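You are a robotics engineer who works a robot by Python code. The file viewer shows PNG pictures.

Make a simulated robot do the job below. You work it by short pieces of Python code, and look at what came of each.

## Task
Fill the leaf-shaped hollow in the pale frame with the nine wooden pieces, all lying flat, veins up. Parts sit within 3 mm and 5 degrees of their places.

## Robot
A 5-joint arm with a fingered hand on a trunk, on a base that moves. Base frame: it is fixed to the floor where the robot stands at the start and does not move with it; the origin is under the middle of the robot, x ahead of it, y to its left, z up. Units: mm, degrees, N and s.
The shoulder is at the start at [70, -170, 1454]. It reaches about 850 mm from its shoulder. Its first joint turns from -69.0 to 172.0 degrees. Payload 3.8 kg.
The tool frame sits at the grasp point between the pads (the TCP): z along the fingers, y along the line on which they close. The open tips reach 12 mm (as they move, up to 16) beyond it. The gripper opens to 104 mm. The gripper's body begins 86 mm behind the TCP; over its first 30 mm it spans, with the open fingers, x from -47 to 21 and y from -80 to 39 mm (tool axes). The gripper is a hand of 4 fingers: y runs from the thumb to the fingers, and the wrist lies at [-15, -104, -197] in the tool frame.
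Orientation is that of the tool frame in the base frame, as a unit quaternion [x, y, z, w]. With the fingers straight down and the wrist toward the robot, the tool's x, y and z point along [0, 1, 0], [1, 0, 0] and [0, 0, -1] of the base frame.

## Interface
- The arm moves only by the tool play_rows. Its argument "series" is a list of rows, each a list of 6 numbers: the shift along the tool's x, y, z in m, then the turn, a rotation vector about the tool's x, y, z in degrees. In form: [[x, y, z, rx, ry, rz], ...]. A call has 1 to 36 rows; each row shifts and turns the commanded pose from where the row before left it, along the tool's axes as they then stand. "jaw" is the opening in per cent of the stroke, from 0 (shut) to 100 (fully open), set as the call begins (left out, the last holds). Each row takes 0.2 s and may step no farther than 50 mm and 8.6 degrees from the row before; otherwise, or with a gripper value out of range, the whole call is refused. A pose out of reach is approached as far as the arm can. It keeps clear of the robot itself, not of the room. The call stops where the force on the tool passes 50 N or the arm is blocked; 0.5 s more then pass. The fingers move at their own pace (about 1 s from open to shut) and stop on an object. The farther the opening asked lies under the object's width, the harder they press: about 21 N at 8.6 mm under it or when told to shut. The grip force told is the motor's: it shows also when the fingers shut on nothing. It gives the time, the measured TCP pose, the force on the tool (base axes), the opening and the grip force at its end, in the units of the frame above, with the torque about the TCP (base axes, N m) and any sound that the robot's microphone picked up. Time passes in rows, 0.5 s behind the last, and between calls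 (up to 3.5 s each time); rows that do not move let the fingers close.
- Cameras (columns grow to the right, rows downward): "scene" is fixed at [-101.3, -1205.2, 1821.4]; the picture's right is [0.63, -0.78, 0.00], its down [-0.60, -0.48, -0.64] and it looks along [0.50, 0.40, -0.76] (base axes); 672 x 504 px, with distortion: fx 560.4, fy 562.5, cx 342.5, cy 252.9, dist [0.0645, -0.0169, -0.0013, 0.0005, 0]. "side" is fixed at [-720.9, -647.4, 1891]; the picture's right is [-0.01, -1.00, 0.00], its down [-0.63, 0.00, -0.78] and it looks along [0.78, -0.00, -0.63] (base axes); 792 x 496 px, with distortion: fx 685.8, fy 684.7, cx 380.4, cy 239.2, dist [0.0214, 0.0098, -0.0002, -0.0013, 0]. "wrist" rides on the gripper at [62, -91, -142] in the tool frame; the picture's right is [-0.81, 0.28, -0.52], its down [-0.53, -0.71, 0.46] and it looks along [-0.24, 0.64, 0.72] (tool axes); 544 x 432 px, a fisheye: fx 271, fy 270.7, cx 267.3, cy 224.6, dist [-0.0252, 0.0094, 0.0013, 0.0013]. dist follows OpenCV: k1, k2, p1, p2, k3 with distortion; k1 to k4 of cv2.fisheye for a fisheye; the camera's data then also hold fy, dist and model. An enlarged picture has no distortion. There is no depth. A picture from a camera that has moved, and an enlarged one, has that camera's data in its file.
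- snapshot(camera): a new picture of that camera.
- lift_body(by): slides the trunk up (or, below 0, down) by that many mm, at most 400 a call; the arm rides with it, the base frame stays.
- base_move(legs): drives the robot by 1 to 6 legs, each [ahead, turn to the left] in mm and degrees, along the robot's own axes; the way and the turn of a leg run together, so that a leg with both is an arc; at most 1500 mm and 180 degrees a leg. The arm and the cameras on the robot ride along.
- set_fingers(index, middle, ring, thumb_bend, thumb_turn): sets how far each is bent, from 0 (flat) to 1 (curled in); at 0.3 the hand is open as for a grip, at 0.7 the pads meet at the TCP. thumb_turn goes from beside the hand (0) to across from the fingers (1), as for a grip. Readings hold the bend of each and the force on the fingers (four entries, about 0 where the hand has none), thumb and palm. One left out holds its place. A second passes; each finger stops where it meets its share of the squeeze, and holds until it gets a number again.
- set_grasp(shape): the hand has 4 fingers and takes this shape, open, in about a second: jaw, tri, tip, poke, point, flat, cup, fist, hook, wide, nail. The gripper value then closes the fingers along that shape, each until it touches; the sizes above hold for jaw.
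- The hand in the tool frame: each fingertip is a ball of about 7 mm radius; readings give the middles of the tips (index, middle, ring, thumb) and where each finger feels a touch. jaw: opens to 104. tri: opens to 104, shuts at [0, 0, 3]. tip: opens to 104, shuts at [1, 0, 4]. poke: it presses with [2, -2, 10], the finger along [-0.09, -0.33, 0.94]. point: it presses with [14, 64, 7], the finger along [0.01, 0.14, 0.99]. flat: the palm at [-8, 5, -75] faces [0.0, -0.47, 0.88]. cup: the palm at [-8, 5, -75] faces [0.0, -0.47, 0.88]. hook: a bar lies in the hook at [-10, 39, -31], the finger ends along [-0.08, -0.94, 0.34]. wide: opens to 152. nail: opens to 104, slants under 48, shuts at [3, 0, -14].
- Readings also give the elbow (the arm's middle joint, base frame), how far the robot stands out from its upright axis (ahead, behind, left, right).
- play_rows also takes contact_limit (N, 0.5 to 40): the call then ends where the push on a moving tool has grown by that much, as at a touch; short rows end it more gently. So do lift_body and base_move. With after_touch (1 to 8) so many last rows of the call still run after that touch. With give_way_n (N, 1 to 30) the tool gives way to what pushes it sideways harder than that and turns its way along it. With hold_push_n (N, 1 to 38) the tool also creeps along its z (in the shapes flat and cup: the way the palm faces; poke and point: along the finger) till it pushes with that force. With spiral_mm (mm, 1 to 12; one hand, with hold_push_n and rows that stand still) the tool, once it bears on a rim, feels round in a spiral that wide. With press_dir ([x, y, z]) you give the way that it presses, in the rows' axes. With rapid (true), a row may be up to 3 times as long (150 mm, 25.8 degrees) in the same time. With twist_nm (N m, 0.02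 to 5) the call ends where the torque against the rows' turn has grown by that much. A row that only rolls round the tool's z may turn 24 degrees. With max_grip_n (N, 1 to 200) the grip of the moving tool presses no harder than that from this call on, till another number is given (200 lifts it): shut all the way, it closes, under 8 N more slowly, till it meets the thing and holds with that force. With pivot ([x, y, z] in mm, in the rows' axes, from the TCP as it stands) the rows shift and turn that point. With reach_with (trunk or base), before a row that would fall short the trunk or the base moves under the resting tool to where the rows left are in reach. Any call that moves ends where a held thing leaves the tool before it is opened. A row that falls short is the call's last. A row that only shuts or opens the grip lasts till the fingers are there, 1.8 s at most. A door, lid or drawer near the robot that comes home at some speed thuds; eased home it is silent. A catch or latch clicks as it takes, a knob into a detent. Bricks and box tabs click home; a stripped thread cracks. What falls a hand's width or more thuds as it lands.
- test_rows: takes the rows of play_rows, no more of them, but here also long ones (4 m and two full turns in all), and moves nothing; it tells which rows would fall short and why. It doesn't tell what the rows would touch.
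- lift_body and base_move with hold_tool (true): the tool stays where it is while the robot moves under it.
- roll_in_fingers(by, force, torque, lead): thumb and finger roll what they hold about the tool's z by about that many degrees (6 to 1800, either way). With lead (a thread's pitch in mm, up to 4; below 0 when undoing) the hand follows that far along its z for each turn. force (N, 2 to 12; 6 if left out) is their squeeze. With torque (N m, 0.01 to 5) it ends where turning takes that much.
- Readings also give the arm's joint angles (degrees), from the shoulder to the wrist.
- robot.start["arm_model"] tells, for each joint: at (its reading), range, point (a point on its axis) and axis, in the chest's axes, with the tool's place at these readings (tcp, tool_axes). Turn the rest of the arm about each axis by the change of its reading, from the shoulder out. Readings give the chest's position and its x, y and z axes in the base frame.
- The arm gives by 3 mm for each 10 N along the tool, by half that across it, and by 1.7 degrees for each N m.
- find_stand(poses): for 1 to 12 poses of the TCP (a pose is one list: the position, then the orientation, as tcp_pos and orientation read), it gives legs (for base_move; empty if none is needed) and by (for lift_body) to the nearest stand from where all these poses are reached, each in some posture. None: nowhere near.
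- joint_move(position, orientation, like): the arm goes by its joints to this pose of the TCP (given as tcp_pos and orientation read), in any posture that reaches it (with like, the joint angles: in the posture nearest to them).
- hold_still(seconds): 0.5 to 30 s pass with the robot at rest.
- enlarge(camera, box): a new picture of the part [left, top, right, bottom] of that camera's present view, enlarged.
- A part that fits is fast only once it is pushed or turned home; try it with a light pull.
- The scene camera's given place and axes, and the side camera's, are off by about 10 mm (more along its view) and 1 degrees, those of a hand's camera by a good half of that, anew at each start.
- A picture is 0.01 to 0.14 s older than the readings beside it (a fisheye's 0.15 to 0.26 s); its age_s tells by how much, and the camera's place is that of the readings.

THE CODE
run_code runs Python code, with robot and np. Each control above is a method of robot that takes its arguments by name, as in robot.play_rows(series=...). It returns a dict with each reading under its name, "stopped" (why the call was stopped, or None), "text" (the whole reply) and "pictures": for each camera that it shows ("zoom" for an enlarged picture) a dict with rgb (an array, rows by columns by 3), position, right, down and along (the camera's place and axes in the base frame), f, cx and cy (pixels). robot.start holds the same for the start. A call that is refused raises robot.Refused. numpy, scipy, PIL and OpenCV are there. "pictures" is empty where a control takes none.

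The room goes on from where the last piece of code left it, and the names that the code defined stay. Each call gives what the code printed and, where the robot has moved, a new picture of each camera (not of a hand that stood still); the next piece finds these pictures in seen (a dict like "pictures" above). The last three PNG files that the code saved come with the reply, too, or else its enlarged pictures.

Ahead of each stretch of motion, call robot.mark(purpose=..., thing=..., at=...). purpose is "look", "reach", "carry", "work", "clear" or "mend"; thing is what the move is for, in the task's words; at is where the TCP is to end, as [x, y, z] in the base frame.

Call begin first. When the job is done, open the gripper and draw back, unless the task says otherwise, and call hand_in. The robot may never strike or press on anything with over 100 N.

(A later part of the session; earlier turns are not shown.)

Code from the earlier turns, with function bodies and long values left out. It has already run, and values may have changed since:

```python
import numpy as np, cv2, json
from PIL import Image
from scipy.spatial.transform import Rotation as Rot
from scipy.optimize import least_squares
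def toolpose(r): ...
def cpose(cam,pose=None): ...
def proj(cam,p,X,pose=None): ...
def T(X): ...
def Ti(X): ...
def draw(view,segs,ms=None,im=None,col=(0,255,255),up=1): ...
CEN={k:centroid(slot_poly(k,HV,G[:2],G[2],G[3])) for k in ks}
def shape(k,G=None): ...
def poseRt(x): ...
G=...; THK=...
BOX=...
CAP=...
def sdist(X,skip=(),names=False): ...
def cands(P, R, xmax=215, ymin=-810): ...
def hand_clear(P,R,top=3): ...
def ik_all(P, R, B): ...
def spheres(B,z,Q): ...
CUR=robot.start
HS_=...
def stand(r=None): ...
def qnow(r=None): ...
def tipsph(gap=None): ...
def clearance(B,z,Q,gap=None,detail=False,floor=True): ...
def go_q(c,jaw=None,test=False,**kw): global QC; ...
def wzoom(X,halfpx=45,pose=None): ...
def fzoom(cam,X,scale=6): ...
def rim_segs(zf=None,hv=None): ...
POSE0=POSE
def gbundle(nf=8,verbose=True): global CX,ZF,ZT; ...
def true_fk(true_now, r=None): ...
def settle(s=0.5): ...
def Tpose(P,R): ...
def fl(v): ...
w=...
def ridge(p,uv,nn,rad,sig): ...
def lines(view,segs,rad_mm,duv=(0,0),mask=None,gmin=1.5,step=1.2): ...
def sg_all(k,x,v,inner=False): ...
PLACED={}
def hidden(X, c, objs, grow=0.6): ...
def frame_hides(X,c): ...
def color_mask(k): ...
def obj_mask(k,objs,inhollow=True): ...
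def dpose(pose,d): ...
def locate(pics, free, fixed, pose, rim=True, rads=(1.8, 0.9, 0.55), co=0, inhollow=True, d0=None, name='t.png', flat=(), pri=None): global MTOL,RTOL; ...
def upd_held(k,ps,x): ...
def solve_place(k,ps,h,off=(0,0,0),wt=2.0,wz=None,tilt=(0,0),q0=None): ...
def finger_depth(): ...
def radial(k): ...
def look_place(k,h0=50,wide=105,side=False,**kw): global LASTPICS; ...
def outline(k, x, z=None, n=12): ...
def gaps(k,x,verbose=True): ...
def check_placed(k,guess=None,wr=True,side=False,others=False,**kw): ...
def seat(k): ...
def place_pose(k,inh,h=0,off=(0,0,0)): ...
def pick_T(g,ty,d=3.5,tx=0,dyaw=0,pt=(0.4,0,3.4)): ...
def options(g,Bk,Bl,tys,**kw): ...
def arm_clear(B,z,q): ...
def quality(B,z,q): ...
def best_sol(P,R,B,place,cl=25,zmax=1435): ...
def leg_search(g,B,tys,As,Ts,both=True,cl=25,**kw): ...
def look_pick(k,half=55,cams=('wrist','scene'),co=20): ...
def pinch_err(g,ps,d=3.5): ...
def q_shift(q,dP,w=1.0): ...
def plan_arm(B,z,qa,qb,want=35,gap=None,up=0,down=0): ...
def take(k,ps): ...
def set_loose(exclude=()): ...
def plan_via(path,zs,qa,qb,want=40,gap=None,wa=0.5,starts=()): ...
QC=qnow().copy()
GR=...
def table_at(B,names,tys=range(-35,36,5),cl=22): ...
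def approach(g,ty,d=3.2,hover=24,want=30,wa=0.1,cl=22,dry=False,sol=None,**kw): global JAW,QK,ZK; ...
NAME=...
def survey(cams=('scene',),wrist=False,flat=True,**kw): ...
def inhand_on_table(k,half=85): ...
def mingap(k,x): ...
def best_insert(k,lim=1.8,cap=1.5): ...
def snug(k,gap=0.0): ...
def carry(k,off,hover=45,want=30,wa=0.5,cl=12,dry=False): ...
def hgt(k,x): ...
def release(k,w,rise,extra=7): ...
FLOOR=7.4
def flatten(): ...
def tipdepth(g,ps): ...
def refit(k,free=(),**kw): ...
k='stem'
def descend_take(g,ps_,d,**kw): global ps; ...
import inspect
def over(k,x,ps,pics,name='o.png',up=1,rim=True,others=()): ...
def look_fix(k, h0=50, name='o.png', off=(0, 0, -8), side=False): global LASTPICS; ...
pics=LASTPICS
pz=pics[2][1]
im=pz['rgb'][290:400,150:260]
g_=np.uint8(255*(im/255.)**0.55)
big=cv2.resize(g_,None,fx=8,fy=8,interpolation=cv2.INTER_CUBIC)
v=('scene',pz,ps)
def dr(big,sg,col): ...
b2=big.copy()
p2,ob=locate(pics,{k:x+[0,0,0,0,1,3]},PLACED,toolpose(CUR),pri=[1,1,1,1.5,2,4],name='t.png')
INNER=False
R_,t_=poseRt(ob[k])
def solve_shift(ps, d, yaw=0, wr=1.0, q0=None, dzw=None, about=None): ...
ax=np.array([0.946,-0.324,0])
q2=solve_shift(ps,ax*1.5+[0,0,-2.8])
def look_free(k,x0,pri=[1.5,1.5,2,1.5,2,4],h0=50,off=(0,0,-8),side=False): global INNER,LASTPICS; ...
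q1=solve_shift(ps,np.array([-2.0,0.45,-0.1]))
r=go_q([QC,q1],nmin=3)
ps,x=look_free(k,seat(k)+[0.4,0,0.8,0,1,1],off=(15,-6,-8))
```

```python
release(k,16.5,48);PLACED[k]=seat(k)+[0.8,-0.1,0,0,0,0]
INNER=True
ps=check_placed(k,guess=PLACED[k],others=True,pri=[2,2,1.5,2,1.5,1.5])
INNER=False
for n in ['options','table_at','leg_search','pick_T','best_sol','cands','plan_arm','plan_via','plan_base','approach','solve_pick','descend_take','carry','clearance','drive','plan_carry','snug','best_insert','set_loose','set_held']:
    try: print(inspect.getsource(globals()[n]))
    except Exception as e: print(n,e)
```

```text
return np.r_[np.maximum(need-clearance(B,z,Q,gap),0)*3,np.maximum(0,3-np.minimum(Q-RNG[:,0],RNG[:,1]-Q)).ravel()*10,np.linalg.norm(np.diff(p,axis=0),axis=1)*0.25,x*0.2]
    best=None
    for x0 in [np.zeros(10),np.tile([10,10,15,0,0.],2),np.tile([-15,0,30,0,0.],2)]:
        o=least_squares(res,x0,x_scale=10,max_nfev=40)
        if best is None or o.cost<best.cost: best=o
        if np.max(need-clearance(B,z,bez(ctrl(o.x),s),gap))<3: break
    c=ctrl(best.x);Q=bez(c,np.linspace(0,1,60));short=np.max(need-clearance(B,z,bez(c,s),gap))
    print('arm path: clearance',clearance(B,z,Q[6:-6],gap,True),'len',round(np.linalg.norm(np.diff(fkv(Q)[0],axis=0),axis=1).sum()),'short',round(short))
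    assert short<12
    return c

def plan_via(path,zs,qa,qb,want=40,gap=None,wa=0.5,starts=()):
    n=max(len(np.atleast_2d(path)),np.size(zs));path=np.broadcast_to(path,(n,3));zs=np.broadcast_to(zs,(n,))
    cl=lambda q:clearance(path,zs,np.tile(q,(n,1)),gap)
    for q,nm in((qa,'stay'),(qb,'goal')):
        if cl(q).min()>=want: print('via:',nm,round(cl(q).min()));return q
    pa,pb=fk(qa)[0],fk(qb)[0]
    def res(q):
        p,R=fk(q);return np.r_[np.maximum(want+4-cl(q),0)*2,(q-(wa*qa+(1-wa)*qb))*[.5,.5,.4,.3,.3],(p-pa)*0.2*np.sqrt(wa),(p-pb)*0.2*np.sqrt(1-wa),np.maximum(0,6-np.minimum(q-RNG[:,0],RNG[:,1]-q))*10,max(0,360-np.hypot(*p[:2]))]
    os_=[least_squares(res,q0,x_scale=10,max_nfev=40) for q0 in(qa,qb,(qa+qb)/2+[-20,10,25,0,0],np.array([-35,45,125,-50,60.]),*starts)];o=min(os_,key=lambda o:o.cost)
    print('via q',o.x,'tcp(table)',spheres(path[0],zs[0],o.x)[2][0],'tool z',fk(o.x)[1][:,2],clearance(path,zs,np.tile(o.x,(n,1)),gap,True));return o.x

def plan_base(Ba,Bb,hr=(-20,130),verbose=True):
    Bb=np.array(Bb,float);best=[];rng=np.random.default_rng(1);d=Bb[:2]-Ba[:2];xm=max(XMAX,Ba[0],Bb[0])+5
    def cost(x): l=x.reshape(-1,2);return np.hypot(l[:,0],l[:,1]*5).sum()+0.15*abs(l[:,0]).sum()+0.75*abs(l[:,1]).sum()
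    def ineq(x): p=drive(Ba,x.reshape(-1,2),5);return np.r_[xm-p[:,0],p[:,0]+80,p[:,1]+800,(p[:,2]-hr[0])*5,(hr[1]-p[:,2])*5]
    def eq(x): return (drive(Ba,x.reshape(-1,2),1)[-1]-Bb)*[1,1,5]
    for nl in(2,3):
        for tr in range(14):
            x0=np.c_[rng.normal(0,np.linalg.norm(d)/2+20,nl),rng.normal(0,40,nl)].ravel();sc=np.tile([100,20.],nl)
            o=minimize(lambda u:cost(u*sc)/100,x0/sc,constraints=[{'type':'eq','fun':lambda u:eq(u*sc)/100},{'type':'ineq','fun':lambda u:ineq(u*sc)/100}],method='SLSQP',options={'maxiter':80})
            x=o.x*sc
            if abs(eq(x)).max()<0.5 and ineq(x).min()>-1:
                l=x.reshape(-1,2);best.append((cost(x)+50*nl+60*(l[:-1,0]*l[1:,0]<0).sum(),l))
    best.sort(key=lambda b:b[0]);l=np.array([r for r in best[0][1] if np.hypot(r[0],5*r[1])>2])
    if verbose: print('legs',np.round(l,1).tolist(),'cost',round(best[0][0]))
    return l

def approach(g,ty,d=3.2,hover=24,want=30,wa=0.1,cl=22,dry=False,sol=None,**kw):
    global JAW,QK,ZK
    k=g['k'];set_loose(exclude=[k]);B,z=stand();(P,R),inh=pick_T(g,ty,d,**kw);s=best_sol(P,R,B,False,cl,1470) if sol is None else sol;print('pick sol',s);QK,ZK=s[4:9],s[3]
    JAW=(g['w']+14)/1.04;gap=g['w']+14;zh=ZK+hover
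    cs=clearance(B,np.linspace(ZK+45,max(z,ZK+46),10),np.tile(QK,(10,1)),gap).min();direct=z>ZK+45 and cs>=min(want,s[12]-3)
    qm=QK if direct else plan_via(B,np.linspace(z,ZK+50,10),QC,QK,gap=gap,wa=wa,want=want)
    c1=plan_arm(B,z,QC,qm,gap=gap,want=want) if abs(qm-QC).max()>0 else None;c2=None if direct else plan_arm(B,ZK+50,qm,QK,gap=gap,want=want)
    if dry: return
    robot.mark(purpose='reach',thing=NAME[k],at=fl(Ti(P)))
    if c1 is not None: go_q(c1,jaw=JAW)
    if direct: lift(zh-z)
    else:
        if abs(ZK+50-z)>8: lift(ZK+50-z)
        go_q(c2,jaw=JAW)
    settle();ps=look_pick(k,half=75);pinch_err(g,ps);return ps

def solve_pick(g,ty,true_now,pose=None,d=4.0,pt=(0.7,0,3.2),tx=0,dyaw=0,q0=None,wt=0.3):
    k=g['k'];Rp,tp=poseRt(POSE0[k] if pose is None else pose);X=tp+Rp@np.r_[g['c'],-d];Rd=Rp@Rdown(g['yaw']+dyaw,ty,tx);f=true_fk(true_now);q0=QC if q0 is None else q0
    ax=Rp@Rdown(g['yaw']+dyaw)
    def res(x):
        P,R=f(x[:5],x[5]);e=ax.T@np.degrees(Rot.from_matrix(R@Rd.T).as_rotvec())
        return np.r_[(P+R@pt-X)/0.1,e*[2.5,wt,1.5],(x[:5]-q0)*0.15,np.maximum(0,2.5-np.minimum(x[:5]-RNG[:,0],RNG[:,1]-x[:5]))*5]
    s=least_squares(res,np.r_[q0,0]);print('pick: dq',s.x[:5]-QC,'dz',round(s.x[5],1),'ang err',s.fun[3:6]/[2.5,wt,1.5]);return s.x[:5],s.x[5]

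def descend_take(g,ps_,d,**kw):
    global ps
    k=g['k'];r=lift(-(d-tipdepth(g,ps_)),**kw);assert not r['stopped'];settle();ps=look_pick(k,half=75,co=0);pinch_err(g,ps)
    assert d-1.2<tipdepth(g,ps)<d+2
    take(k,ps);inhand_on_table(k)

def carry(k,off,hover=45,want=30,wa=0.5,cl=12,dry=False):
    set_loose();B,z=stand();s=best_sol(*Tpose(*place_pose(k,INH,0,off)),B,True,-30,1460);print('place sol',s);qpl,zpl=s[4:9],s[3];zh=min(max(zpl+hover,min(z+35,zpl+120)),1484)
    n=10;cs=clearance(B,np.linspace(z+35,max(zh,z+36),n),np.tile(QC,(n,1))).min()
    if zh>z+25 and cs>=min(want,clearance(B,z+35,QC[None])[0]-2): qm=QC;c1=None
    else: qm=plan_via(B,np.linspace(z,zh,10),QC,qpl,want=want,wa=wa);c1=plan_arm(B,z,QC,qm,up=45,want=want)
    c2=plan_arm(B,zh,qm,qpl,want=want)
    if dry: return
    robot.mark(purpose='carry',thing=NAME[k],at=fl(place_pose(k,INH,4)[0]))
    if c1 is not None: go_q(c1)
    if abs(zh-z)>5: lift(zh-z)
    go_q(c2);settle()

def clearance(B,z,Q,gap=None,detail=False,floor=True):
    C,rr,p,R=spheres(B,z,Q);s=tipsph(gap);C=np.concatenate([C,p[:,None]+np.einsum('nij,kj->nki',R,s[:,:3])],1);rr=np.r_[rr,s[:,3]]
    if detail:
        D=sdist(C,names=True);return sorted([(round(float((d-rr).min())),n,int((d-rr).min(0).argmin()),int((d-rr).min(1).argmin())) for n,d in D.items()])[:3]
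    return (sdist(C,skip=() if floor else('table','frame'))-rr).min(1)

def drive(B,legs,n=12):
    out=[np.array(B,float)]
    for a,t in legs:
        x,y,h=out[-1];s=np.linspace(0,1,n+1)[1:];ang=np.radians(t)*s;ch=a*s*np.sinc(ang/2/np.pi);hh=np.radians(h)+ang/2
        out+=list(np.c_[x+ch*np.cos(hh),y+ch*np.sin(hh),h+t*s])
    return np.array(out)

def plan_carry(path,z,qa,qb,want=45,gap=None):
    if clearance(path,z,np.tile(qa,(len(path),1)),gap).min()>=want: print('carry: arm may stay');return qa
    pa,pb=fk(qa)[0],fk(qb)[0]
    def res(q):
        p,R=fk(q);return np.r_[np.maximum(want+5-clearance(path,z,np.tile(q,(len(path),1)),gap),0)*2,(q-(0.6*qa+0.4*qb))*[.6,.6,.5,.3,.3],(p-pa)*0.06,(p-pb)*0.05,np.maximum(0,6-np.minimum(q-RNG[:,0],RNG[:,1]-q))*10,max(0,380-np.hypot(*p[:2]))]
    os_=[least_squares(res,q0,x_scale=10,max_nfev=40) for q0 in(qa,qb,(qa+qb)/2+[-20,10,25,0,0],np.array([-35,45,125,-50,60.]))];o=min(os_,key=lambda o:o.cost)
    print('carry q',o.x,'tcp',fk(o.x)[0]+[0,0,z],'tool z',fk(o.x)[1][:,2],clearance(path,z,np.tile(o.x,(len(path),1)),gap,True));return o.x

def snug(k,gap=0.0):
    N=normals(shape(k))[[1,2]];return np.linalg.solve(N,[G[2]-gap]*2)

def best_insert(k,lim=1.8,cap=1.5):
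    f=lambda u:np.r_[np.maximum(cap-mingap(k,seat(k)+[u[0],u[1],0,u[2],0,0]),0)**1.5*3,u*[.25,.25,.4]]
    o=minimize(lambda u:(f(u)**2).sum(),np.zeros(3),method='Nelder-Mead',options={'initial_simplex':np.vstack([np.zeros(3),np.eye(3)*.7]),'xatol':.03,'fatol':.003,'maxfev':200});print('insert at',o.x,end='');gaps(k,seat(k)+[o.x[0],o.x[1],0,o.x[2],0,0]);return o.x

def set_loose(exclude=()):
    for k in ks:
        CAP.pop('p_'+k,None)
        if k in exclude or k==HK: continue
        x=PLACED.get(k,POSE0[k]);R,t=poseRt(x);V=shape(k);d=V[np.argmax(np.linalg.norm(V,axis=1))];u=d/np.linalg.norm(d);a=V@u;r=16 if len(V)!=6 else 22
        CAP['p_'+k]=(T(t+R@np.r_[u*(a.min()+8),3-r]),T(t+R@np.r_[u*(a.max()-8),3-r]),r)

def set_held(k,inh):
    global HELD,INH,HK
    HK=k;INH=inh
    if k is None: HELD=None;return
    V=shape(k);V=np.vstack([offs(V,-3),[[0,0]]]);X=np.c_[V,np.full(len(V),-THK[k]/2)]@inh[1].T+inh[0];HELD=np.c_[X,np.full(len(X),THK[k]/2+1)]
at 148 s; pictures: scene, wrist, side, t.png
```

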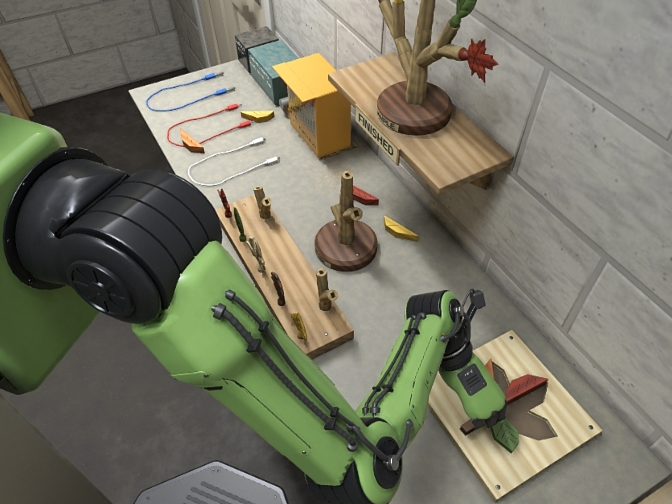

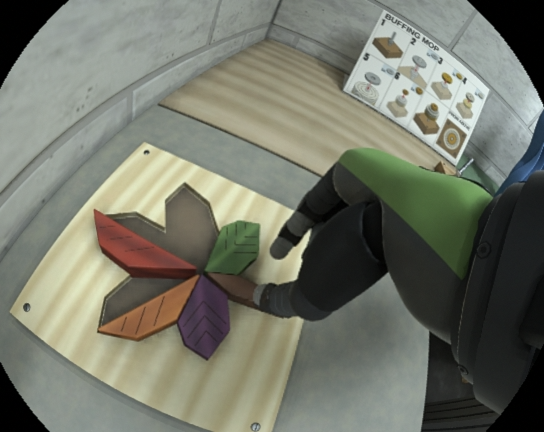

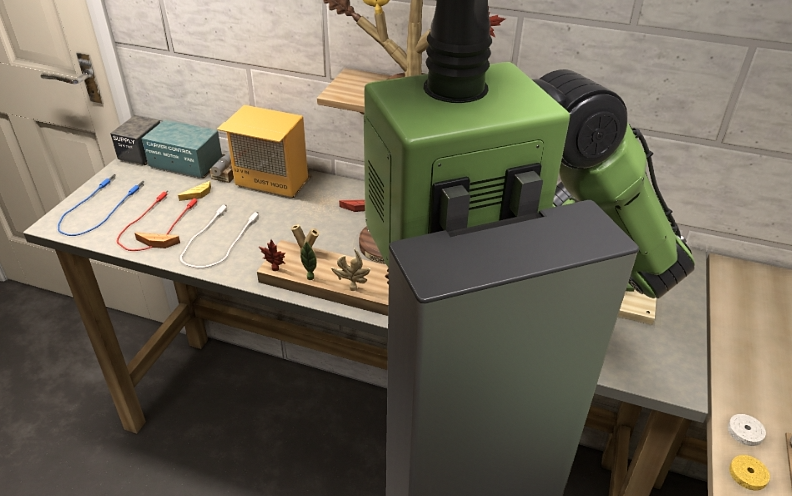

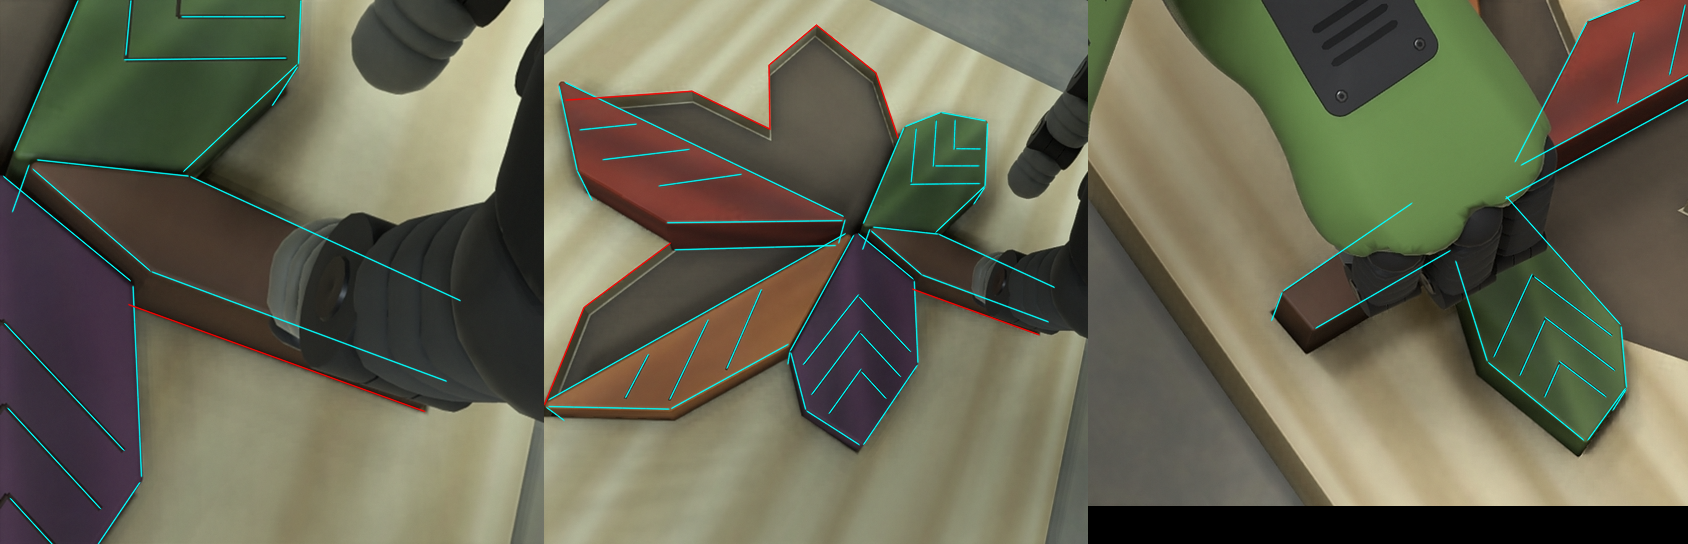

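```python
for a,b in PLACED.items(): print(a,np.round(b-seat(a),2))
print(stand(),QC)
for a in ('yelB','redA','yelA','orgA'):
    print(a,'pose',POSE0[a],'T',T(POSE0[a][:3]),'shape',np.round(shape(a),1).tolist(),'cen',CEN[a],T(np.r_[CEN[a],0]));print(GR[a])
```

```text
purple [0.54 0.78 1.37 0.96 0.44 0.32]
green [-0.57 -0.52 -0.13  0.08  0.28 -0.16]
redB [-0.01  0.5   0.07 -0.02 -0.13  0.19]
orgB [-0.26  0.04  0.8   0.61  1.52  0.39]
stem [ 0.15  0.25 -0.42 -0.45 -0.61  0.45]
(array([ 185.22, -740.52,   39.43]), np.float64(1475.5)) [ -7.9   35.23  87.22 -93.97 133.31]
yelB pose [ 657.15 -750.68  870.9   164.92    0.      0.  ] T [ 884.07 -462.36  870.9 ] shape [[-23.5, 52.8], [2.5, -48.3], [18.1, -21.7], [12.5, 10.7]] cen [  433.15 -1208.74] [ 840.81 -970.42    0.  ]
[{'k': 'yelB', 'c': array([ 2.53, -0.99]), 'yaw': np.float64(-167.90132038395092), 'w': np.float64(23.603721808229814), 'fing': array([ 58.1, 104.4]), 'thumb': array([23.5, 32.9]), 'skew': np.float64(2.327389303967624), 'a': array([-9.01, -3.47]), 'b': array([14.07,  1.48]), 'i': 0, 'j': 2, 'shift': np.float64(1.5)}]
redA pose [ 690.56 -613.25  871.19  -12.77    0.      0.  ] T [ 865.55 -322.14  871.19] shape [[-4.0, 54.7], [22.0, -46.6], [-5.8, -25.1], [-17.6, 8.7]] cen [  412.61 -1210.54] [ 822.31 -979.52    0.  ]
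[{'k': 'redA', 'c': array([-1.94, -0.59]), 'yaw': np.float64(16.891836690595074), 'w': np.float64(23.501699163843018), 'fing': array([ 53.5, 104.6]), 'thumb': array([22.4, 35.8]), 'skew': np.float64(2.465767770578541), 'a': array([9.31, 2.83]), 'b': array([-13.18,  -4.  ]), 'i': 0, 'j': 2, 'shift': np.float64(0.0)}]
yelA pose [ 753.62 -192.81  870.56  -84.7     0.      0.  ] T [772.36  92.66 870.56] shape [[-50.1, -23.3], [29.3, 35.4], [27.9, 6.3], [9.2, -16.6]] cen [  460.55 -1129.95] [ 837.87 -887.05    0.  ]
[{'k': 'yelA', 'c': array([7.7 , 2.78]), 'yaw': np.float64(-46.440404219888954), 'w': np.float64(27.022899284662763), 'fing': array([17.1, 29.5]), 'thumb': array([60.3, 98.8]), 'skew': np.float64(7.092288847027365), 'a': array([17.01, -7.01]), 'b': array([-1.61, 12.57]), 'i': 2, 'j': 0, 'shift': np.float64(7.5)}, {'k': 'yelA', 'c': array([7.7 , 2.78]), 'yaw': np.float64(133.55959578011104), 'w': np.float64(27.022899284662763), 'fing': array([60.3, 98.8]), 'thumb': array([17.1, 29.5]), 'skew': np.float64(7.092288847027365), 'a': array([-1.61, 12.57]), 'b': array([17.01, -7.01]), 'i': 0, 'j': 2, 'shift': np.float64(-7.5)}]
orgA pose [ 551.7  -136.32  873.45  -74.55    0.      0.  ] T [563.67  72.33 873.45] shape [[-52.4, 32.9], [53.1, -10.9], [15.1, -22.4], [-16.3, -9.3]] cen [  462.78 -1188.12] [ 860.98 -940.48    0.  ]
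[{'k': 'orgA', 'c': array([-0.87, -2.09]), 'yaw': np.float64(67.45706766112845), 'w': np.float64(25.1654716472418), 'fing': array([ 61. , 114.2]), 'thumb': array([22.6, 34. ]), 'skew': np.float64(0.02153311884164962), 'a': array([3.95, 9.53]), 'b': array([ -5.69, -13.72]), 'i': 0, 'j': 2, 'shift': np.float64(0.0)}, {'k': 'orgA', 'c': array([-0.87, -2.09]), 'yaw': np.float64(-112.54293233887157), 'w': np.float64(25.1654716472418), 'fing': array([22.6, 34. ]), 'thumb': array([ 61. , 114.2]), 'skew': np.float64(0.02153311884164962), 'a': array([ -5.69, -13.72]), 'b': array([3.95, 9.53]), 'i': 2, 'j': 0, 'shift': np.float64(0.0)}]
at 148 s; pictures: none, as the robot has not moved
```

```python
import time
flatten();k='yelB';g=GR[k][0];set_loose(exclude=[k])
t0=time.time()
for ty in (15,20,25,30,35,40):
    (P,R),inh=pick_T(g,ty);Pl,Rl=Tpose(*place_pose(k,inh,4))
    a=cands(P,R,xmax=300,ymin=-800);b=cands(Pl,Rl,xmax=300,ymin=-800)
    a=a[(a[:,9]>7)&(a[:,12]>20)&(a[:,10]<6)&(a[:,3]>1130)&(a[:,3]<1450)];b=b[(b[:,9]>7)&(b[:,12]>12)&(b[:,10]<1.8)&(b[:,3]>1130)&(b[:,3]<1450)]
    print(ty,'hand',hand_clear(P,R,2),len(a),len(b))
    if len(a) and len(b):
        from scipy.spatial import cKDTree
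        W=np.array([1,1,5.]);d,i=cKDTree(b[:,:3]*W).query(a[:,:3]*W);j=np.argsort(d)[:3]
        for jj in j: print('   ',round(d[jj]),a[jj],'\n        ',b[i[jj]])
print(time.time()-t0)
```

```text
15 hand [(-4, 'trunk', 0), (11, 'tr', 0)] 0 0
20 hand [(9, 'trunk', 0), (12, 'tr', 0)] 0 129
25 hand [(17, 'tr', 0), (22, 'trunk', 0)] 0 0
30 hand [(24, 'tr', 0), (31, 'brk1', 2)] 3150 0
35 hand [(32, 'tr', 0), (34, 'brk1', 2)] 3384 0
40 hand [(36, 'wall', 7), (41, 'brk1', 2)] 3735 0
9.631221771240234
at 148 s; pictures: none, as the robot has not moved
```

```python
print(BOX.keys(),CAP.keys()); print({n:CAP[n] for n in ('trunk','tr','brk1') if n in CAP},{n:BOX[n] for n in BOX})
for ty in (20,25,30,35):
    (P,R),inh=pick_T(g,ty);Pl,Rl=Tpose(*place_pose(k,inh,4))
    b=cands(Pl,Rl,xmax=300,ymin=-800);print(ty,len(b),hand_clear(Pl,Rl,2))
    for nm,m in (('marg',b[:,9]>5),('clr',b[:,12]>10),('sens',b[:,10]<2.5),('all',(b[:,9]>5)&(b[:,12]>10))):
        print('   ',nm,m.sum())
    bb=b[(b[:,9]>4)&(b[:,12]>10)]
    if len(bb): print(bb[np.argsort(bb[:,10])[:3]]);print(bb[:,:4].min(0),bb[:,:4].max(0))
```

```text
dict_keys(['table', 'wall', 'rack', 'leaves', 'shelf', 'sign', 'brk1', 'brk2', 'sample', 'hood', 'visor', 'handp', 'ctrl', 'bench', 'frame', 'buffer']) dict_keys(['trunk', 'tr', 'tl', 'tb', 'b1', 'b2', 'b3', 'b4', 'p_yelA', 'p_orgA', 'p_purple', 'p_redA', 'p_green', 'p_redB', 'p_stem', 'p_orgB'])
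{'trunk': ([755, -447, 850], [755, -447, 1070], 17), 'tr': ([755, -450, 945], [755, -484, 998], 15)} {'table': ([493, -1147, 800], [990, 395, 852]), 'wall': ([970, -3000, 0], [1200, 3000, 3000]), 'rack': ([530, -666, 850], [650, -212, 882]), 'leaves': ([545, -650, 880], [580, -225, 985]), 'shelf': ([822, -643, 1145], [990, -244, 1166]), 'sign': ([816, -521, 1125], [826, -363, 1166]), 'brk1': ([880, -612, 1075], [990, -580, 1146]), 'brk2': ([880, -306, 1075], [990, -276, 1146]), 'sample': ([830, -640, 1165], [985, -245, 1550]), 'hood': ([836, -145, 850], [945, 26, 1042]), 'visor': ([804, -145, 1022], [845, 29, 1042]), 'handp': ([843, 30, 850], [945, 96, 905]), 'ctrl': ([843, 106, 850], [985, 400, 945]), 'bench': ([-900, -2000, 760], [990, -1147, 856]), 'frame': ([690, -1047, 850], [936, -802, 870.4]), 'buffer': ([-200, -1900, 850], [700, -1330, 1300])}
20 860 [(15, 'p_redB', 12), (20, 'wall', 0)]
    marg 819
    clr 860
    sens 440
    all 819
[[ 276.98 -544.64   30.89 1444.55   30.     40.     14.    -76.39  153.75   12.      1.35    5.75   15.48]
 [ 245.81 -626.99   36.13 1445.5    32.     38.     14.    -80.78  158.95   12.      1.35    6.     15.48]
 [ 296.66 -511.67   27.66 1446.16   28.     40.     17.    -76.04  151.95   15.      1.35    5.91   15.47]]
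[  88.49 -799.45   17.15 1157.39] [ 299.88 -350.2    62.46 1449.68]
25 957 [(11, 'p_redB', 12), (16, 'p_orgB', 12)]
    marg 808
    clr 957
    sens 531
    all 808
[[ 279.19 -536.24   31.84 1449.83   24.     40.     20.    -76.75  159.41   12.59    1.28    6.02   10.88]
 [ 226.98 -677.18   42.51 1448.45   30.     38.     14.    -81.41  167.14    4.86    1.29    5.86   10.88]
 [ 247.62 -598.05   37.74 1446.8    28.     40.     14.    -77.22  162.4     9.6     1.29    5.65   10.88]]
[  82.84 -798.95   16.75 1152.68] [ 299.93 -294.04   61.63 1449.83]
30 1050 [(6, 'p_redB', 12), (11, 'p_orgB', 12)]
    marg 732
    clr 0
    sens 636
    all 0
35 1156 [(1, 'p_redB', 12), (6, 'p_orgB', 12)]
    marg 602
    clr 0
    sens 778
    all 0
at 148 s; pictures: none, as the robot has not moved
```

```python
print(HS_);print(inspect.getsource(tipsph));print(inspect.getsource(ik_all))
for ty in (25,27):
    (P,R),inh=pick_T(g,ty);Pl,Rl=Tpose(*place_pose(k,inh,2))
    a=cands(P,R,xmax=300,ymin=-800);b=cands(Pl,Rl,xmax=300,ymin=-800)
    a=a[(a[:,9]>7)&(a[:,12]>15)&(a[:,10]<6)&(a[:,3]>1130)&(a[:,3]<1440)];b=b[(b[:,9]>7)&(b[:,12]>4)&(b[:,10]<1.8)&(b[:,3]>1130)&(b[:,3]<1445)]
    print(ty,'hand',hand_clear(P,R,3),hand_clear(Pl,Rl,2),len(a),len(b))
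    if len(a) and len(b):
        W=np.array([1,1,5.]);d,i=cKDTree(b[:,:3]*W).query(a[:,:3]*W);j=np.argsort(d)[:8]
        for jj in j: print('   ',round(d[jj]),a[jj],'\n        ',b[i[jj]])
```

```text
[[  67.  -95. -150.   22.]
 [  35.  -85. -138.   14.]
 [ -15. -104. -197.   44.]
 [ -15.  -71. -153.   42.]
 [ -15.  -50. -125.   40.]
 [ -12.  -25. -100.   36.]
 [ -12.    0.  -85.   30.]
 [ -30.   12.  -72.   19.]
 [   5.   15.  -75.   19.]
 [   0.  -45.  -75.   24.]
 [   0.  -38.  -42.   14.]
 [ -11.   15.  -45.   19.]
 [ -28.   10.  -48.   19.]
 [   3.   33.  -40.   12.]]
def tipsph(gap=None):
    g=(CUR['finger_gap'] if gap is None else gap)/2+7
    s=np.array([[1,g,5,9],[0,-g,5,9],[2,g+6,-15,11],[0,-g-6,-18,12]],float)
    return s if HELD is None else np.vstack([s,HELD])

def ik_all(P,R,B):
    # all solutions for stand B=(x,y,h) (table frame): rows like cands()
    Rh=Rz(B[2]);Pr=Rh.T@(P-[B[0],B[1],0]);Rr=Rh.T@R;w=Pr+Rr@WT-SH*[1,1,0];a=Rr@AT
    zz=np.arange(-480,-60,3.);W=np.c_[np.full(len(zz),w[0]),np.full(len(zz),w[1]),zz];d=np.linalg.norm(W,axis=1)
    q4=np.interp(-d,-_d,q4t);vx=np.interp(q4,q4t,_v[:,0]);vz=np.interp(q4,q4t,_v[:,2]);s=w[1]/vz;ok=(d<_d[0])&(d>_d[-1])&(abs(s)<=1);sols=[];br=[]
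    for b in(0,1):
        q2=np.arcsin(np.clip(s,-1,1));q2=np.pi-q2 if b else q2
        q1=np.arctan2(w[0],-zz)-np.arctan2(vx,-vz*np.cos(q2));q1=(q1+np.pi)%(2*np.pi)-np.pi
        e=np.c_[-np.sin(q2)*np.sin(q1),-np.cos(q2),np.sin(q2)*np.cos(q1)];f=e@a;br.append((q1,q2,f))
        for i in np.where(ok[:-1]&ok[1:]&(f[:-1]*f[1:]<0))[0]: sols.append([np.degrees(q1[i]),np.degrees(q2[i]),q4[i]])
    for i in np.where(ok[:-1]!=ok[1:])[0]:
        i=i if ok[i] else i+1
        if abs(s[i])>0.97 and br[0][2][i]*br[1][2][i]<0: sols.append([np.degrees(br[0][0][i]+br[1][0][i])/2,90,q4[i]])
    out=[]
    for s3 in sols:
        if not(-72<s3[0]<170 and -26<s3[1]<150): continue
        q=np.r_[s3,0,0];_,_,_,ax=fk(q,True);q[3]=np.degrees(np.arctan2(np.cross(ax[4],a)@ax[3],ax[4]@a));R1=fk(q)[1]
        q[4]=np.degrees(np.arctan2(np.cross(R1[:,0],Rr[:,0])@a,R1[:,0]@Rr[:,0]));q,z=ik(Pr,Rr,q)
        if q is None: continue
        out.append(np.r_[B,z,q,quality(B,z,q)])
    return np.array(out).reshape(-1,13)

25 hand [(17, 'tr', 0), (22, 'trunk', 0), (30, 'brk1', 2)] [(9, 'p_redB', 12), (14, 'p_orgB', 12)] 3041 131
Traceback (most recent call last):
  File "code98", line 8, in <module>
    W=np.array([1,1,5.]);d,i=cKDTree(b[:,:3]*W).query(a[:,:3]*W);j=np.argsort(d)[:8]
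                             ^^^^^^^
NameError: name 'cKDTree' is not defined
at 148 s; pictures: none, as the robot has not moved
```

```python
from scipy.spatial import cKDTree
for ty in (25,27):
    (P,R),inh=pick_T(g,ty);Pl,Rl=Tpose(*place_pose(k,inh,2))
    a=cands(P,R,xmax=300,ymin=-800);b=cands(Pl,Rl,xmax=300,ymin=-800)
    a=a[(a[:,9]>7)&(a[:,12]>15)&(a[:,10]<6)&(a[:,3]>1130)&(a[:,3]<1440)];b=b[(b[:,9]>7)&(b[:,12]>4)&(b[:,10]<1.8)&(b[:,3]>1130)&(b[:,3]<1445)]
    print(ty,'hand',hand_clear(P,R,3),hand_clear(Pl,Rl,2),len(a),len(b))
    if len(a) and len(b):
        W=np.array([1,1,5.]);d,i=cKDTree(b[:,:3]*W).query(a[:,:3]*W);j=np.argsort(d)[:6]
        for jj in j: print('   ',round(d[jj]),a[jj],'\n        ',b[i[jj]])
```

```text
25 hand [(17, 'tr', 0), (22, 'trunk', 0), (30, 'brk1', 2)] [(9, 'p_redB', 12), (14, 'p_orgB', 12)] 3041 131
    19 [ 293.46 -415.12   27.13 1138.71  -40.    120.    113.     -6.89  143.74   26.      1.29    3.11   15.54] 
         [ 299.1  -403.15   24.27 1374.45   28.     48.     20.    -74.88  145.74   18.      1.77    7.16    8.93]
    20 [ 256.89 -449.42   33.22 1150.15  -42.    118.    107.     -5.88  145.79   24.      1.16    3.38   16.74] 
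         [ 260.63 -457.24   29.69 1373.62   30.     48.     17.    -76.75  148.87   15.      1.78    7.09    8.93]
    22 [ 290.37 -394.22   27.94 1165.67  -42.    114.    110.     -5.34  138.07   24.      1.19    2.46   16.74] 
         [ 299.1  -403.15   24.27 1374.45   28.     48.     20.    -74.88  145.74   18.      1.77    7.16    8.93]
    24 [ 280.94 -407.54   27.13 1135.77  -40.    120.    110.     -3.89  143.74   26.      1.31    3.37   16.74] 
         [ 299.1  -403.15   24.27 1374.45   28.     48.     20.    -74.88  145.74   18.      1.77    7.16    8.93]
    25 [ 234.16 -486.24   36.08 1133.2   -42.    122.    104.     -4.72  151.8    20.2     1.16    4.38   16.75] 
         [ 230.19 -509.98   34.65 1372.85   32.     48.     14.    -78.24  151.76   12.      1.76    7.02    8.93]
    25 [ 215.03 -549.54   42.14 1133.85  -44.    124.    101.     -6.53  157.97   14.03    1.04    5.17   16.02] 
         [ 217.66 -558.71   37.44 1386.32   32.     46.     14.    -79.98  155.6    12.      1.66    6.84    8.93]
27 hand [(19, 'tr', 0), (28, 'trunk', 0), (30, 'brk1', 2)] [(7, 'p_redB', 12), (12, 'p_orgB', 12)] 3004 131
    6 [ 273.43 -445.27   31.24 1138.54  -40.    118.    110.     -5.72  145.96   26.      1.27    3.2    17.48] 
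         [ 273.74 -443.64   30.14 1388.03   28.     48.     14.    -71.9   151.16   12.      1.6     6.16    7.06]
    8 [ 260.88 -437.85   31.24 1135.38  -40.    118.    107.     -2.72  145.96   26.      1.3     3.45   19.3 ] 
         [ 256.43 -444.56   31.22 1364.67   30.     50.     14.    -73.93  149.44   12.      1.78    6.8     7.06]
    16 [ 265.43 -440.22   33.8  1166.68  -42.    112.    107.     -5.32  141.53   24.      1.16    2.53   18.03] 
         [ 256.43 -444.56   31.22 1364.67   30.     50.     14.    -73.93  149.44   12.      1.78    6.8     7.06]
    16 [ 248.72 -430.02   31.24 1131.68  -40.    118.    104.      0.28  145.96   26.      1.33    3.73   19.3 ] 
         [ 256.43 -444.56   31.22 1364.67   30.     50.     14.    -73.93  149.44   12.      1.78    6.8     7.06]
    17 [ 285.34 -408.87   28.03 1144.98  -40.    116.    110.     -3.53  141.75   26.      1.31    2.85   19.29] 
         [ 291.84 -407.46   24.91 1371.8    26.     48.     23.    -76.1   148.28   21.      1.77    7.5     7.06]
    18 [ 253.25 -431.96   33.8  1164.24  -42.    112.    104.     -2.32  141.53   24.      1.18    2.74   19.29] 
         [ 256.43 -444.56   31.22 1364.67   30.     50.     14.    -73.93  149.44   12.      1.78    6.8     7.06]
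at 148 s; pictures: none, as the robot has not moved
```

```python
ty=27;(P,R),inh=pick_T(g,ty);Pl,Rl=Tpose(*place_pose(k,inh,2));t0=time.time()
def bs(P,R,B,cl,sens,zmax=1450,zmin=1100,marg=6):
    s=ik_all(P,R,B);s=s[(s[:,9]>marg)&(s[:,12]>cl)&(s[:,3]<zmax)&(s[:,3]>zmin)&(s[:,10]<sens)]
    return None if not len(s) else s[np.argmin(s[:,10]+s[:,11]/20)]
for xx in (200,230,260):
    print('x',xx,'   h:',list(range(26,50,3)))
    for yy in range(-700,-399,40):
        row=[]
        for hh in range(26,50,3):
            B=np.array([xx,yy,hh],float);a=bs(P,R,B,15,6);b=bs(Pl,Rl,B,4,2.5)
            row.append(('%4d'%a[3] if a is not None else '   -')+'/'+('%4d %.1f'%(b[3],b[10]) if b is not None else '   -    '))
        print(yy,' | '.join(row))
print(time.time()-t0)
```

```text
x 200    h: [26, 29, 32, 35, 38, 41, 44, 47]
-700    -/   -     |    -/   -     |    -/   -     |    -/   -     |    -/   -     |    -/   -     |    -/   -     |    -/   -    
-660    -/   -     |    -/   -     |    -/   -     |    -/   -     |    -/1368 2.2 |    -/1397 1.7 |    -/   -     |    -/   -    
-620    -/   -     |    -/   -     |    -/   -     |    -/   -     |    -/1375 1.9 |    -/   -     |    -/   -     |    -/   -    
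-580    -/   -     |    -/   -     |    -/   -     |    -/1344 2.3 |    -/1368 1.9 |    -/   -     | 1110/   -     | 1142/   -    
-540    -/   -     |    -/   -     |    -/   -     |    -/1335 2.3 |    -/   -     | 1109/   -     | 1143/   -     | 1173/   -    
-500    -/   -     |    -/   -     |    -/   -     |    -/1312 2.5 | 1107/   -     | 1142/   -     | 1174/   -     | 1202/   -    
-460    -/   -     |    -/   -     |    -/   -     | 1103/   -     | 1140/   -     | 1173/   -     | 1202/   -     | 1229/   -    
-420    -/   -     |    -/   -     |    -/   -     | 1135/   -     | 1169/   -     | 1199/   -     | 1226/   -     | 1252/   -    
x 230    h: [26, 29, 32, 35, 38, 41, 44, 47]
-700    -/   -     |    -/   -     |    -/   -     |    -/   -     |    -/   -     |    -/   -     |    -/   -     |    -/   -    
-660    -/   -     |    -/   -     |    -/   -     |    -/   -     |    -/   -     |    -/   -     |    -/   -     |    -/   -    
-620    -/   -     |    -/   -     |    -/1354 2.4 |    -/1400 1.7 |    -/1425 1.5 |    -/   -     |    -/   -     |    -/   -    
-580    -/   -     |    -/   -     |    -/1372 2.0 |    -/1402 1.6 |    -/   -     |    -/   -     |    -/   -     |    -/   -    
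-540    -/   -     |    -/   -     |    -/1372 1.9 |    -/1392 1.6 |    -/   -     |    -/   -     |    -/   -     |    -/   -    
-500    -/   -     |    -/1332 2.4 |    -/1359 2.0 |    -/   -     | 1133/   -     | 1166/   -     | 1195/   -     | 1223/   -    
-460    -/   -     |    -/   -     |    -/   -     | 1133/   -     | 1167/   -     | 1197/   -     | 1225/   -     | 1252/   -    
-420    -/   -     |    -/   -     | 1131/   -     | 1166/   -     | 1197/   -     | 1226/   -     | 1252/   -     | 1278/   -    
x 260    h: [26, 29, 32, 35, 38, 41, 44, 47]
-700    -/   -     |    -/   -     |    -/   -     |    -/   -     |    -/   -     |    -/   -     |    -/   -     |    -/   -    
-660    -/   -     |    -/   -     |    -/   -     |    -/   -     |    -/   -     |    -/   -     |    -/   -     |    -/   -    
-620    -/   -     |    -/   -     |    -/1410 1.6 |    -/   -     |    -/   -     |    -/   -     |    -/   -     |    -/   -    
-580    -/   -     |    -/1384 1.9 |    -/1423 1.5 |    -/1445 1.3 |    -/   -     |    -/   -     |    -/   -     |    -/   -    
-540    -/1351 2.2 |    -/1395 1.7 |    -/1422 1.4 |    -/   -     |    -/   -     |    -/   -     |    -/   -     |    -/   -    
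-500    -/1360 2.0 |    -/1391 1.7 |    -/   -     |    -/   -     |    -/   -     |    -/   -     |    -/   -     |    -/   -    
-460    -/1352 2.1 |    -/1374 1.8 | 1122/   -     | 1158/   -     | 1189/   -     |    -/   -     | 1246/   -     | 1272/   -    
-420    -/1328 2.3 | 1122/   -     | 1159/   -     | 1192/   -     | 1221/   -     | 1248/   -     | 1275/   -     | 1300/   -    
1.5577449798583984
at 148 s; pictures: none, as the robot has not moved
```

```python
for ty in (27,29):
  (P,R),inh=pick_T(g,ty)
  print('ty',ty,'P',P,'wrist',P+R@[-15,-104,-197],'cam',P+R@[62,-91,-142])
  for h in (0,10,25,40,55,70): print('  ',h,hand_clear(P+[0,0,h],R,4))
ty=27;(P,R),inh=pick_T(g,ty)
for B in ([230,-500,40],[230,-500,43],[200,-580,47],[215,-540,45],[260,-460,36]):
    B=np.array(B,float);s=bs(P,R,B,10,6);print(s)
    for h in (0,25,50): print('    ',clearance(B,s[3]+h,s[4:9][None],g['w']+14,True), [ (round(float((d-rr).min())),n,int((d-rr).argmin())) for C,rr,_,_ in [spheres(B,s[3]+h,s[4:9][None])] for n,d in sdist(C[0],names=True).items() if (d-rr).min()<60 and n not in('table','frame')])
```

```text
ty 27 P [ 882.05 -463.44  870.25] wrist [ 815.39 -593.6  1038.97] cam [ 798.49 -500.65 1024.92]
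   0 [(19, 'tr', 0), (28, 'trunk', 0), (30, 'brk1', 2), (39, 'wall', 7)]
   10 [(26, 'brk1', 2), (26, 'tr', 0), (28, 'trunk', 0), (39, 'wall', 7)]
   25 [(22, 'brk1', 2), (28, 'trunk', 0), (37, 'shelf', 2), (38, 'tr', 0)]
   40 [(13, 'brk1', 3), (22, 'shelf', 2), (28, 'trunk', 0), (33, 'sign', 0)]
   55 [(5, 'brk1', 3), (7, 'shelf', 2), (20, 'sign', 0), (29, 'sample', 2)]
   70 [(-7, 'shelf', 2), (1, 'brk1', 3), (8, 'sign', 0), (14, 'sample', 2)]
ty 29 P [ 882.08 -463.54  870.18] wrist [ 817.24 -599.23 1035.21] cam [ 800.21 -505.86 1024.44]
   0 [(22, 'tr', 0), (30, 'brk1', 2), (34, 'trunk', 0), (38, 'wall', 7)]
   10 [(25, 'brk1', 2), (29, 'tr', 0), (34, 'trunk', 0), (38, 'wall', 7)]
   25 [(20, 'brk1', 2), (34, 'trunk', 0), (38, 'wall', 7), (40, 'tr', 0)]
   40 [(13, 'brk1', 3), (26, 'shelf', 2), (33, 'sign', 0), (34, 'trunk', 0)]
   55 [(4, 'brk1', 3), (11, 'shelf', 2), (19, 'sign', 0), (32, 'sample', 2)]
   70 [(-4, 'shelf', 2), (-1, 'brk1', 3), (7, 'sign', 0), (17, 'sample', 2)]
[ 230.   -500.     40.   1155.79  -42.7   114.97  102.42   -5.23  148.77   23.23    1.11    3.38   18.28]
     [(5, 'table', 27, 0), (18, 'shelf', 23, 0), (19, 'tr', 0, 0)] [(39, 'wall', 7), (18, 'shelf', 23), (24, 'brk1', 25), (35, 'sample', 23), (28, 'trunk', 0), (19, 'tr', 0), (48, 'tb', 10)]
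     [(7, 'shelf', 24, 0), (16, 'brk1', 25, 0), (25, 'sample', 23, 0)] [(39, 'wall', 7), (7, 'shelf', 24), (45, 'sign', 25), (16, 'brk1', 25), (25, 'sample', 23), (28, 'trunk', 0), (38, 'tr', 0)]
     [(-9, 'shelf', 24, 0), (7, 'brk1', 3, 0), (9, 'sample', 24, 0)] [(39, 'wall', 7), (-9, 'shelf', 24), (24, 'sign', 0), (7, 'brk1', 3), (9, 'sample', 24), (29, 'trunk', 0), (59, 'tr', 0)]
[ 230.   -500.     43.   1186.16  -44.08  108.31  101.03   -6.38  144.15   21.92    1.04    2.44   16.51]
     [(5, 'table', 27, 0), (17, 'shelf', 23, 0), (19, 'tr', 0, 0)] [(39, 'wall', 7), (17, 'shelf', 23), (24, 'brk1', 25), (33, 'sample', 23), (28, 'trunk', 0), (19, 'tr', 0), (48, 'tb', 10)]
     [(6, 'shelf', 24, 0), (16, 'brk1', 25, 0), (23, 'sample', 23, 0)] [(39, 'wall', 7), (6, 'shelf', 24), (45, 'sign', 25), (16, 'brk1', 25), (23, 'sample', 23), (28, 'trunk', 0), (38, 'tr', 0)]
     [(-10, 'shelf', 24, 0), (7, 'brk1', 3, 0), (8, 'sample', 24, 0)] [(39, 'wall', 7), (-10, 'shelf', 24), (24, 'sign', 0), (7, 'brk1', 3), (8, 'sample', 24), (29, 'trunk', 0), (59, 'tr', 0)]
[ 200.   -580.     47.   1142.36  -44.48  119.5    97.23   -5.38  158.15   13.85    1.03    4.71   18.15]
     [(5, 'table', 27, 0), (18, 'shelf', 23, 0), (19, 'tr', 0, 0)] [(39, 'wall', 7), (18, 'shelf', 23), (24, 'brk1', 25), (35, 'sample', 23), (28, 'trunk', 0), (19, 'tr', 0), (48, 'tb', 10)]
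     [(7, 'shelf', 24, 0), (16, 'brk1', 25, 0), (24, 'sample', 23, 0)] [(39, 'wall', 7), (7, 'shelf', 24), (45, 'sign', 25), (16, 'brk1', 25), (24, 'sample', 23), (28, 'trunk', 0), (38, 'tr', 0)]
     [(-9, 'shelf', 24, 0), (7, 'brk1', 3, 0), (9, 'sample', 24, 0)] [(39, 'wall', 7), (-9, 'shelf', 24), (24, 'sign', 0), (7, 'brk1', 3), (9, 'sample', 24), (29, 'trunk', 0), (59, 'tr', 0)]
[ 215.   -540.     45.   1163.9   -44.11  113.99   99.72   -6.42  151.24   20.76    1.03    3.48   16.39]
     [(5, 'table', 27, 0), (16, 'shelf', 23, 0), (19, 'tr', 0, 0)] [(39, 'wall', 7), (16, 'shelf', 23), (24, 'brk1', 25), (33, 'sample', 23), (28, 'trunk', 0), (19, 'tr', 0), (48, 'tb', 10)]
     [(6, 'shelf', 24, 0), (16, 'brk1', 25, 0), (23, 'sample', 23, 0)] [(39, 'wall', 7), (6, 'shelf', 24), (45, 'sign', 25), (16, 'brk1', 25), (23, 'sample', 23), (28, 'trunk', 0), (38, 'tr', 0)]
     [(-10, 'shelf', 24, 0), (7, 'brk1', 3, 0), (8, 'sample', 24, 0)] [(39, 'wall', 7), (-10, 'shelf', 24), (24, 'sign', 0), (7, 'brk1', 3), (8, 'sample', 24), (29, 'trunk', 0), (59, 'tr', 0)]
[ 260.   -460.     36.   1169.    -42.38  111.87  106.81   -6.79  142.9    23.62    1.13    2.55   15.93]
     [(5, 'table', 27, 0), (16, 'shelf', 23, 0), (19, 'tr', 0, 0)] [(39, 'wall', 7), (16, 'shelf', 23), (24, 'brk1', 25), (33, 'sample', 23), (28, 'trunk', 0), (19, 'tr', 0), (48, 'tb', 10)]
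     [(5, 'shelf', 24, 0), (16, 'brk1', 25, 0), (22, 'sample', 23, 0)] [(39, 'wall', 7), (5, 'shelf', 24), (45, 'sign', 25), (16, 'brk1', 25), (22, 'sample', 23), (28, 'trunk', 0), (38, 'tr', 0)]
     [(-10, 'shelf', 24, 0), (7, 'brk1', 3, 0), (7, 'sample', 24, 0)] [(39, 'wall', 7), (-10, 'shelf', 24), (24, 'sign', 0), (7, 'brk1', 3), (7, 'sample', 24), (29, 'trunk', 0), (59, 'tr', 0)]
at 148 s; pictures: none, as the robot has not moved
```

```python
def box_segs(n):
    lo,hi=map(np.array,BOX[n]);C=np.array([[[lo,hi][a][0],[lo,hi][b][1],[lo,hi][c][2]] for a in(0,1) for b in(0,1) for c in(0,1)],float)
    return [(Ti(C[i]),Ti(C[j]),n,0) for i in range(8) for j in range(i) if (C[i]!=C[j]).sum()==1]
def draw_sph(im,cam,p,C,rr,pose=None,col=(255,255,0),up=1):
    for c,r in zip(C,rr):
        X=Ti(c);uv=proj(cam,p,X,pose)[0];d=X-cpose(cam,pose)[0];e=np.cross(d,[0,0,1.]);e/=np.linalg.norm(e);u2=proj(cam,p,X+r*e,pose)[0]
        cv2.circle(im,tuple(np.int32(((uv+.5)*up-.5)*16)),int(np.linalg.norm(u2-uv)*up*16),col,1,cv2.LINE_AA,4)
pose=toolpose(CUR);B,z=stand();C,rr,_,_=spheres(B,z,qnow());ims=[]
for cam,X,sc in (('scene',Ti(np.array([800,-600,1030.])),2.0),('side',Ti(np.array([850,-500,1080.])),2.6)):
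    p=fzoom(cam,X,sc);v=(cam,p,pose);im=cv2.resize(p['rgb'],None,fx=1.35,fy=1.35,interpolation=cv2.INTER_CUBIC)
    for n in ('shelf','sign','brk1'): im=draw(v,box_segs(n),im=im,up=1.35)
    draw_sph(im,cam,p,C[0],rr,pose,up=1.35)
    for n in ('trunk','tr','tl'):
        a,b,r=CAP[n];draw_sph(im,cam,p,np.array([a,b],float),[r,r],pose,col=(255,0,0),up=1.35)
    ims.append(im)
H=max(i.shape[0] for i in ims);Image.fromarray(np.hstack([np.pad(i,((0,H-i.shape[0]),(0,0),(0,0))) for i in ims])).save('m.png')
```

```text
at 148 s; pictures: m.png
```

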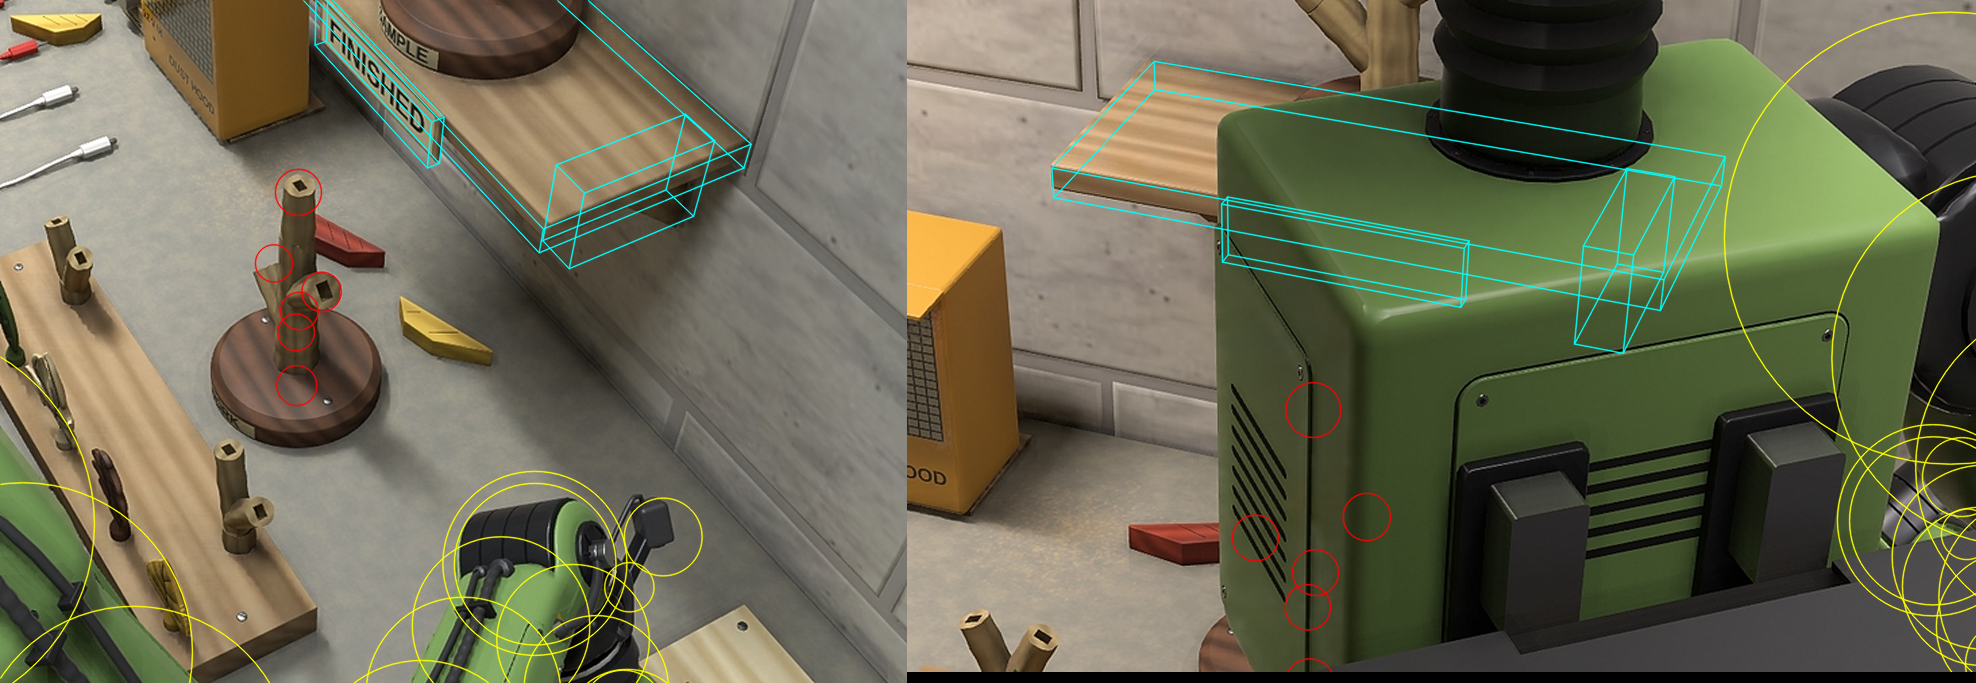

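```python
ty=28;(P,R),inh=pick_T(g,ty);Pl,Rl=Tpose(*place_pose(k,inh,2));gap=g['w']+12
a=cands(P,R,xmax=280,ymin=-800);a=a[(a[:,9]>7)&(a[:,12]>15)&(a[:,10]<4)&(a[:,3]>950)&(a[:,3]<1440)]
c20=clearance(a[:,:3],a[:,3]+20,a[:,4:9],gap,floor=False)
print(len(a),np.percentile(c20,[10,50,90,100]))
for lo in range(950,1400,50):
    m=np.where((a[:,3]>=lo)&(a[:,3]<lo+50))[0]
    if len(m):
        j=m[np.argmax(c20[m]-0.01*np.hypot(a[m,1]+560,5*(a[m,2]-36)))];print(lo,len(m),round(c20[j],1),a[j])
b=cands(Pl,Rl,xmax=280,ymin=-800);b=b[(b[:,9]>7)&(b[:,10]<2.2)&(b[:,3]>1130)&(b[:,3]<1450)];print(len(b),b.min(0),b.max(0))
```

```text
2678 [12.82 16.38 16.38 16.38]
1100 220 16.4 [ 193.52 -518.56   41.81 1127.53  -42.    118.     95.      1.69  153.74   18.26    1.25    4.56   20.71]
1150 521 16.4 [ 171.13 -531.99   47.04 1153.45  -44.    112.     89.      3.38  151.3    20.7     1.18    3.87   20.71]
1200 444 16.4 [ 136.15 -556.43   57.46 1200.22  -46.    100.     77.      7.74  146.69   20.      1.17    2.81   20.7 ]
1250 369 16.4 [ 172.95 -503.73   61.27 1297.08  -44.     80.     74.      8.02  129.27   22.      1.09    3.05   20.69]
1300 374 16.4 [ 197.67 -463.79   57.25 1309.61  -44.     78.     77.      7.86  124.45   22.      1.03    3.17   20.69]
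1350 392 16.4 [ 203.07 -456.44   62.33 1357.16  -42.     68.     68.     12.72  117.87   24.      1.05    4.81   20.69]
196 [ 133.54 -725.79   23.47 1320.28   14.     38.     14.   -107.99  146.04    7.      1.24    5.23    6.12] [ 279.45 -408.6    52.61 1445.32   38.     54.     62.    -71.49  165.     23.12    2.19   16.75    6.12]
at 148 s; pictures: none, as the robot has not moved
```

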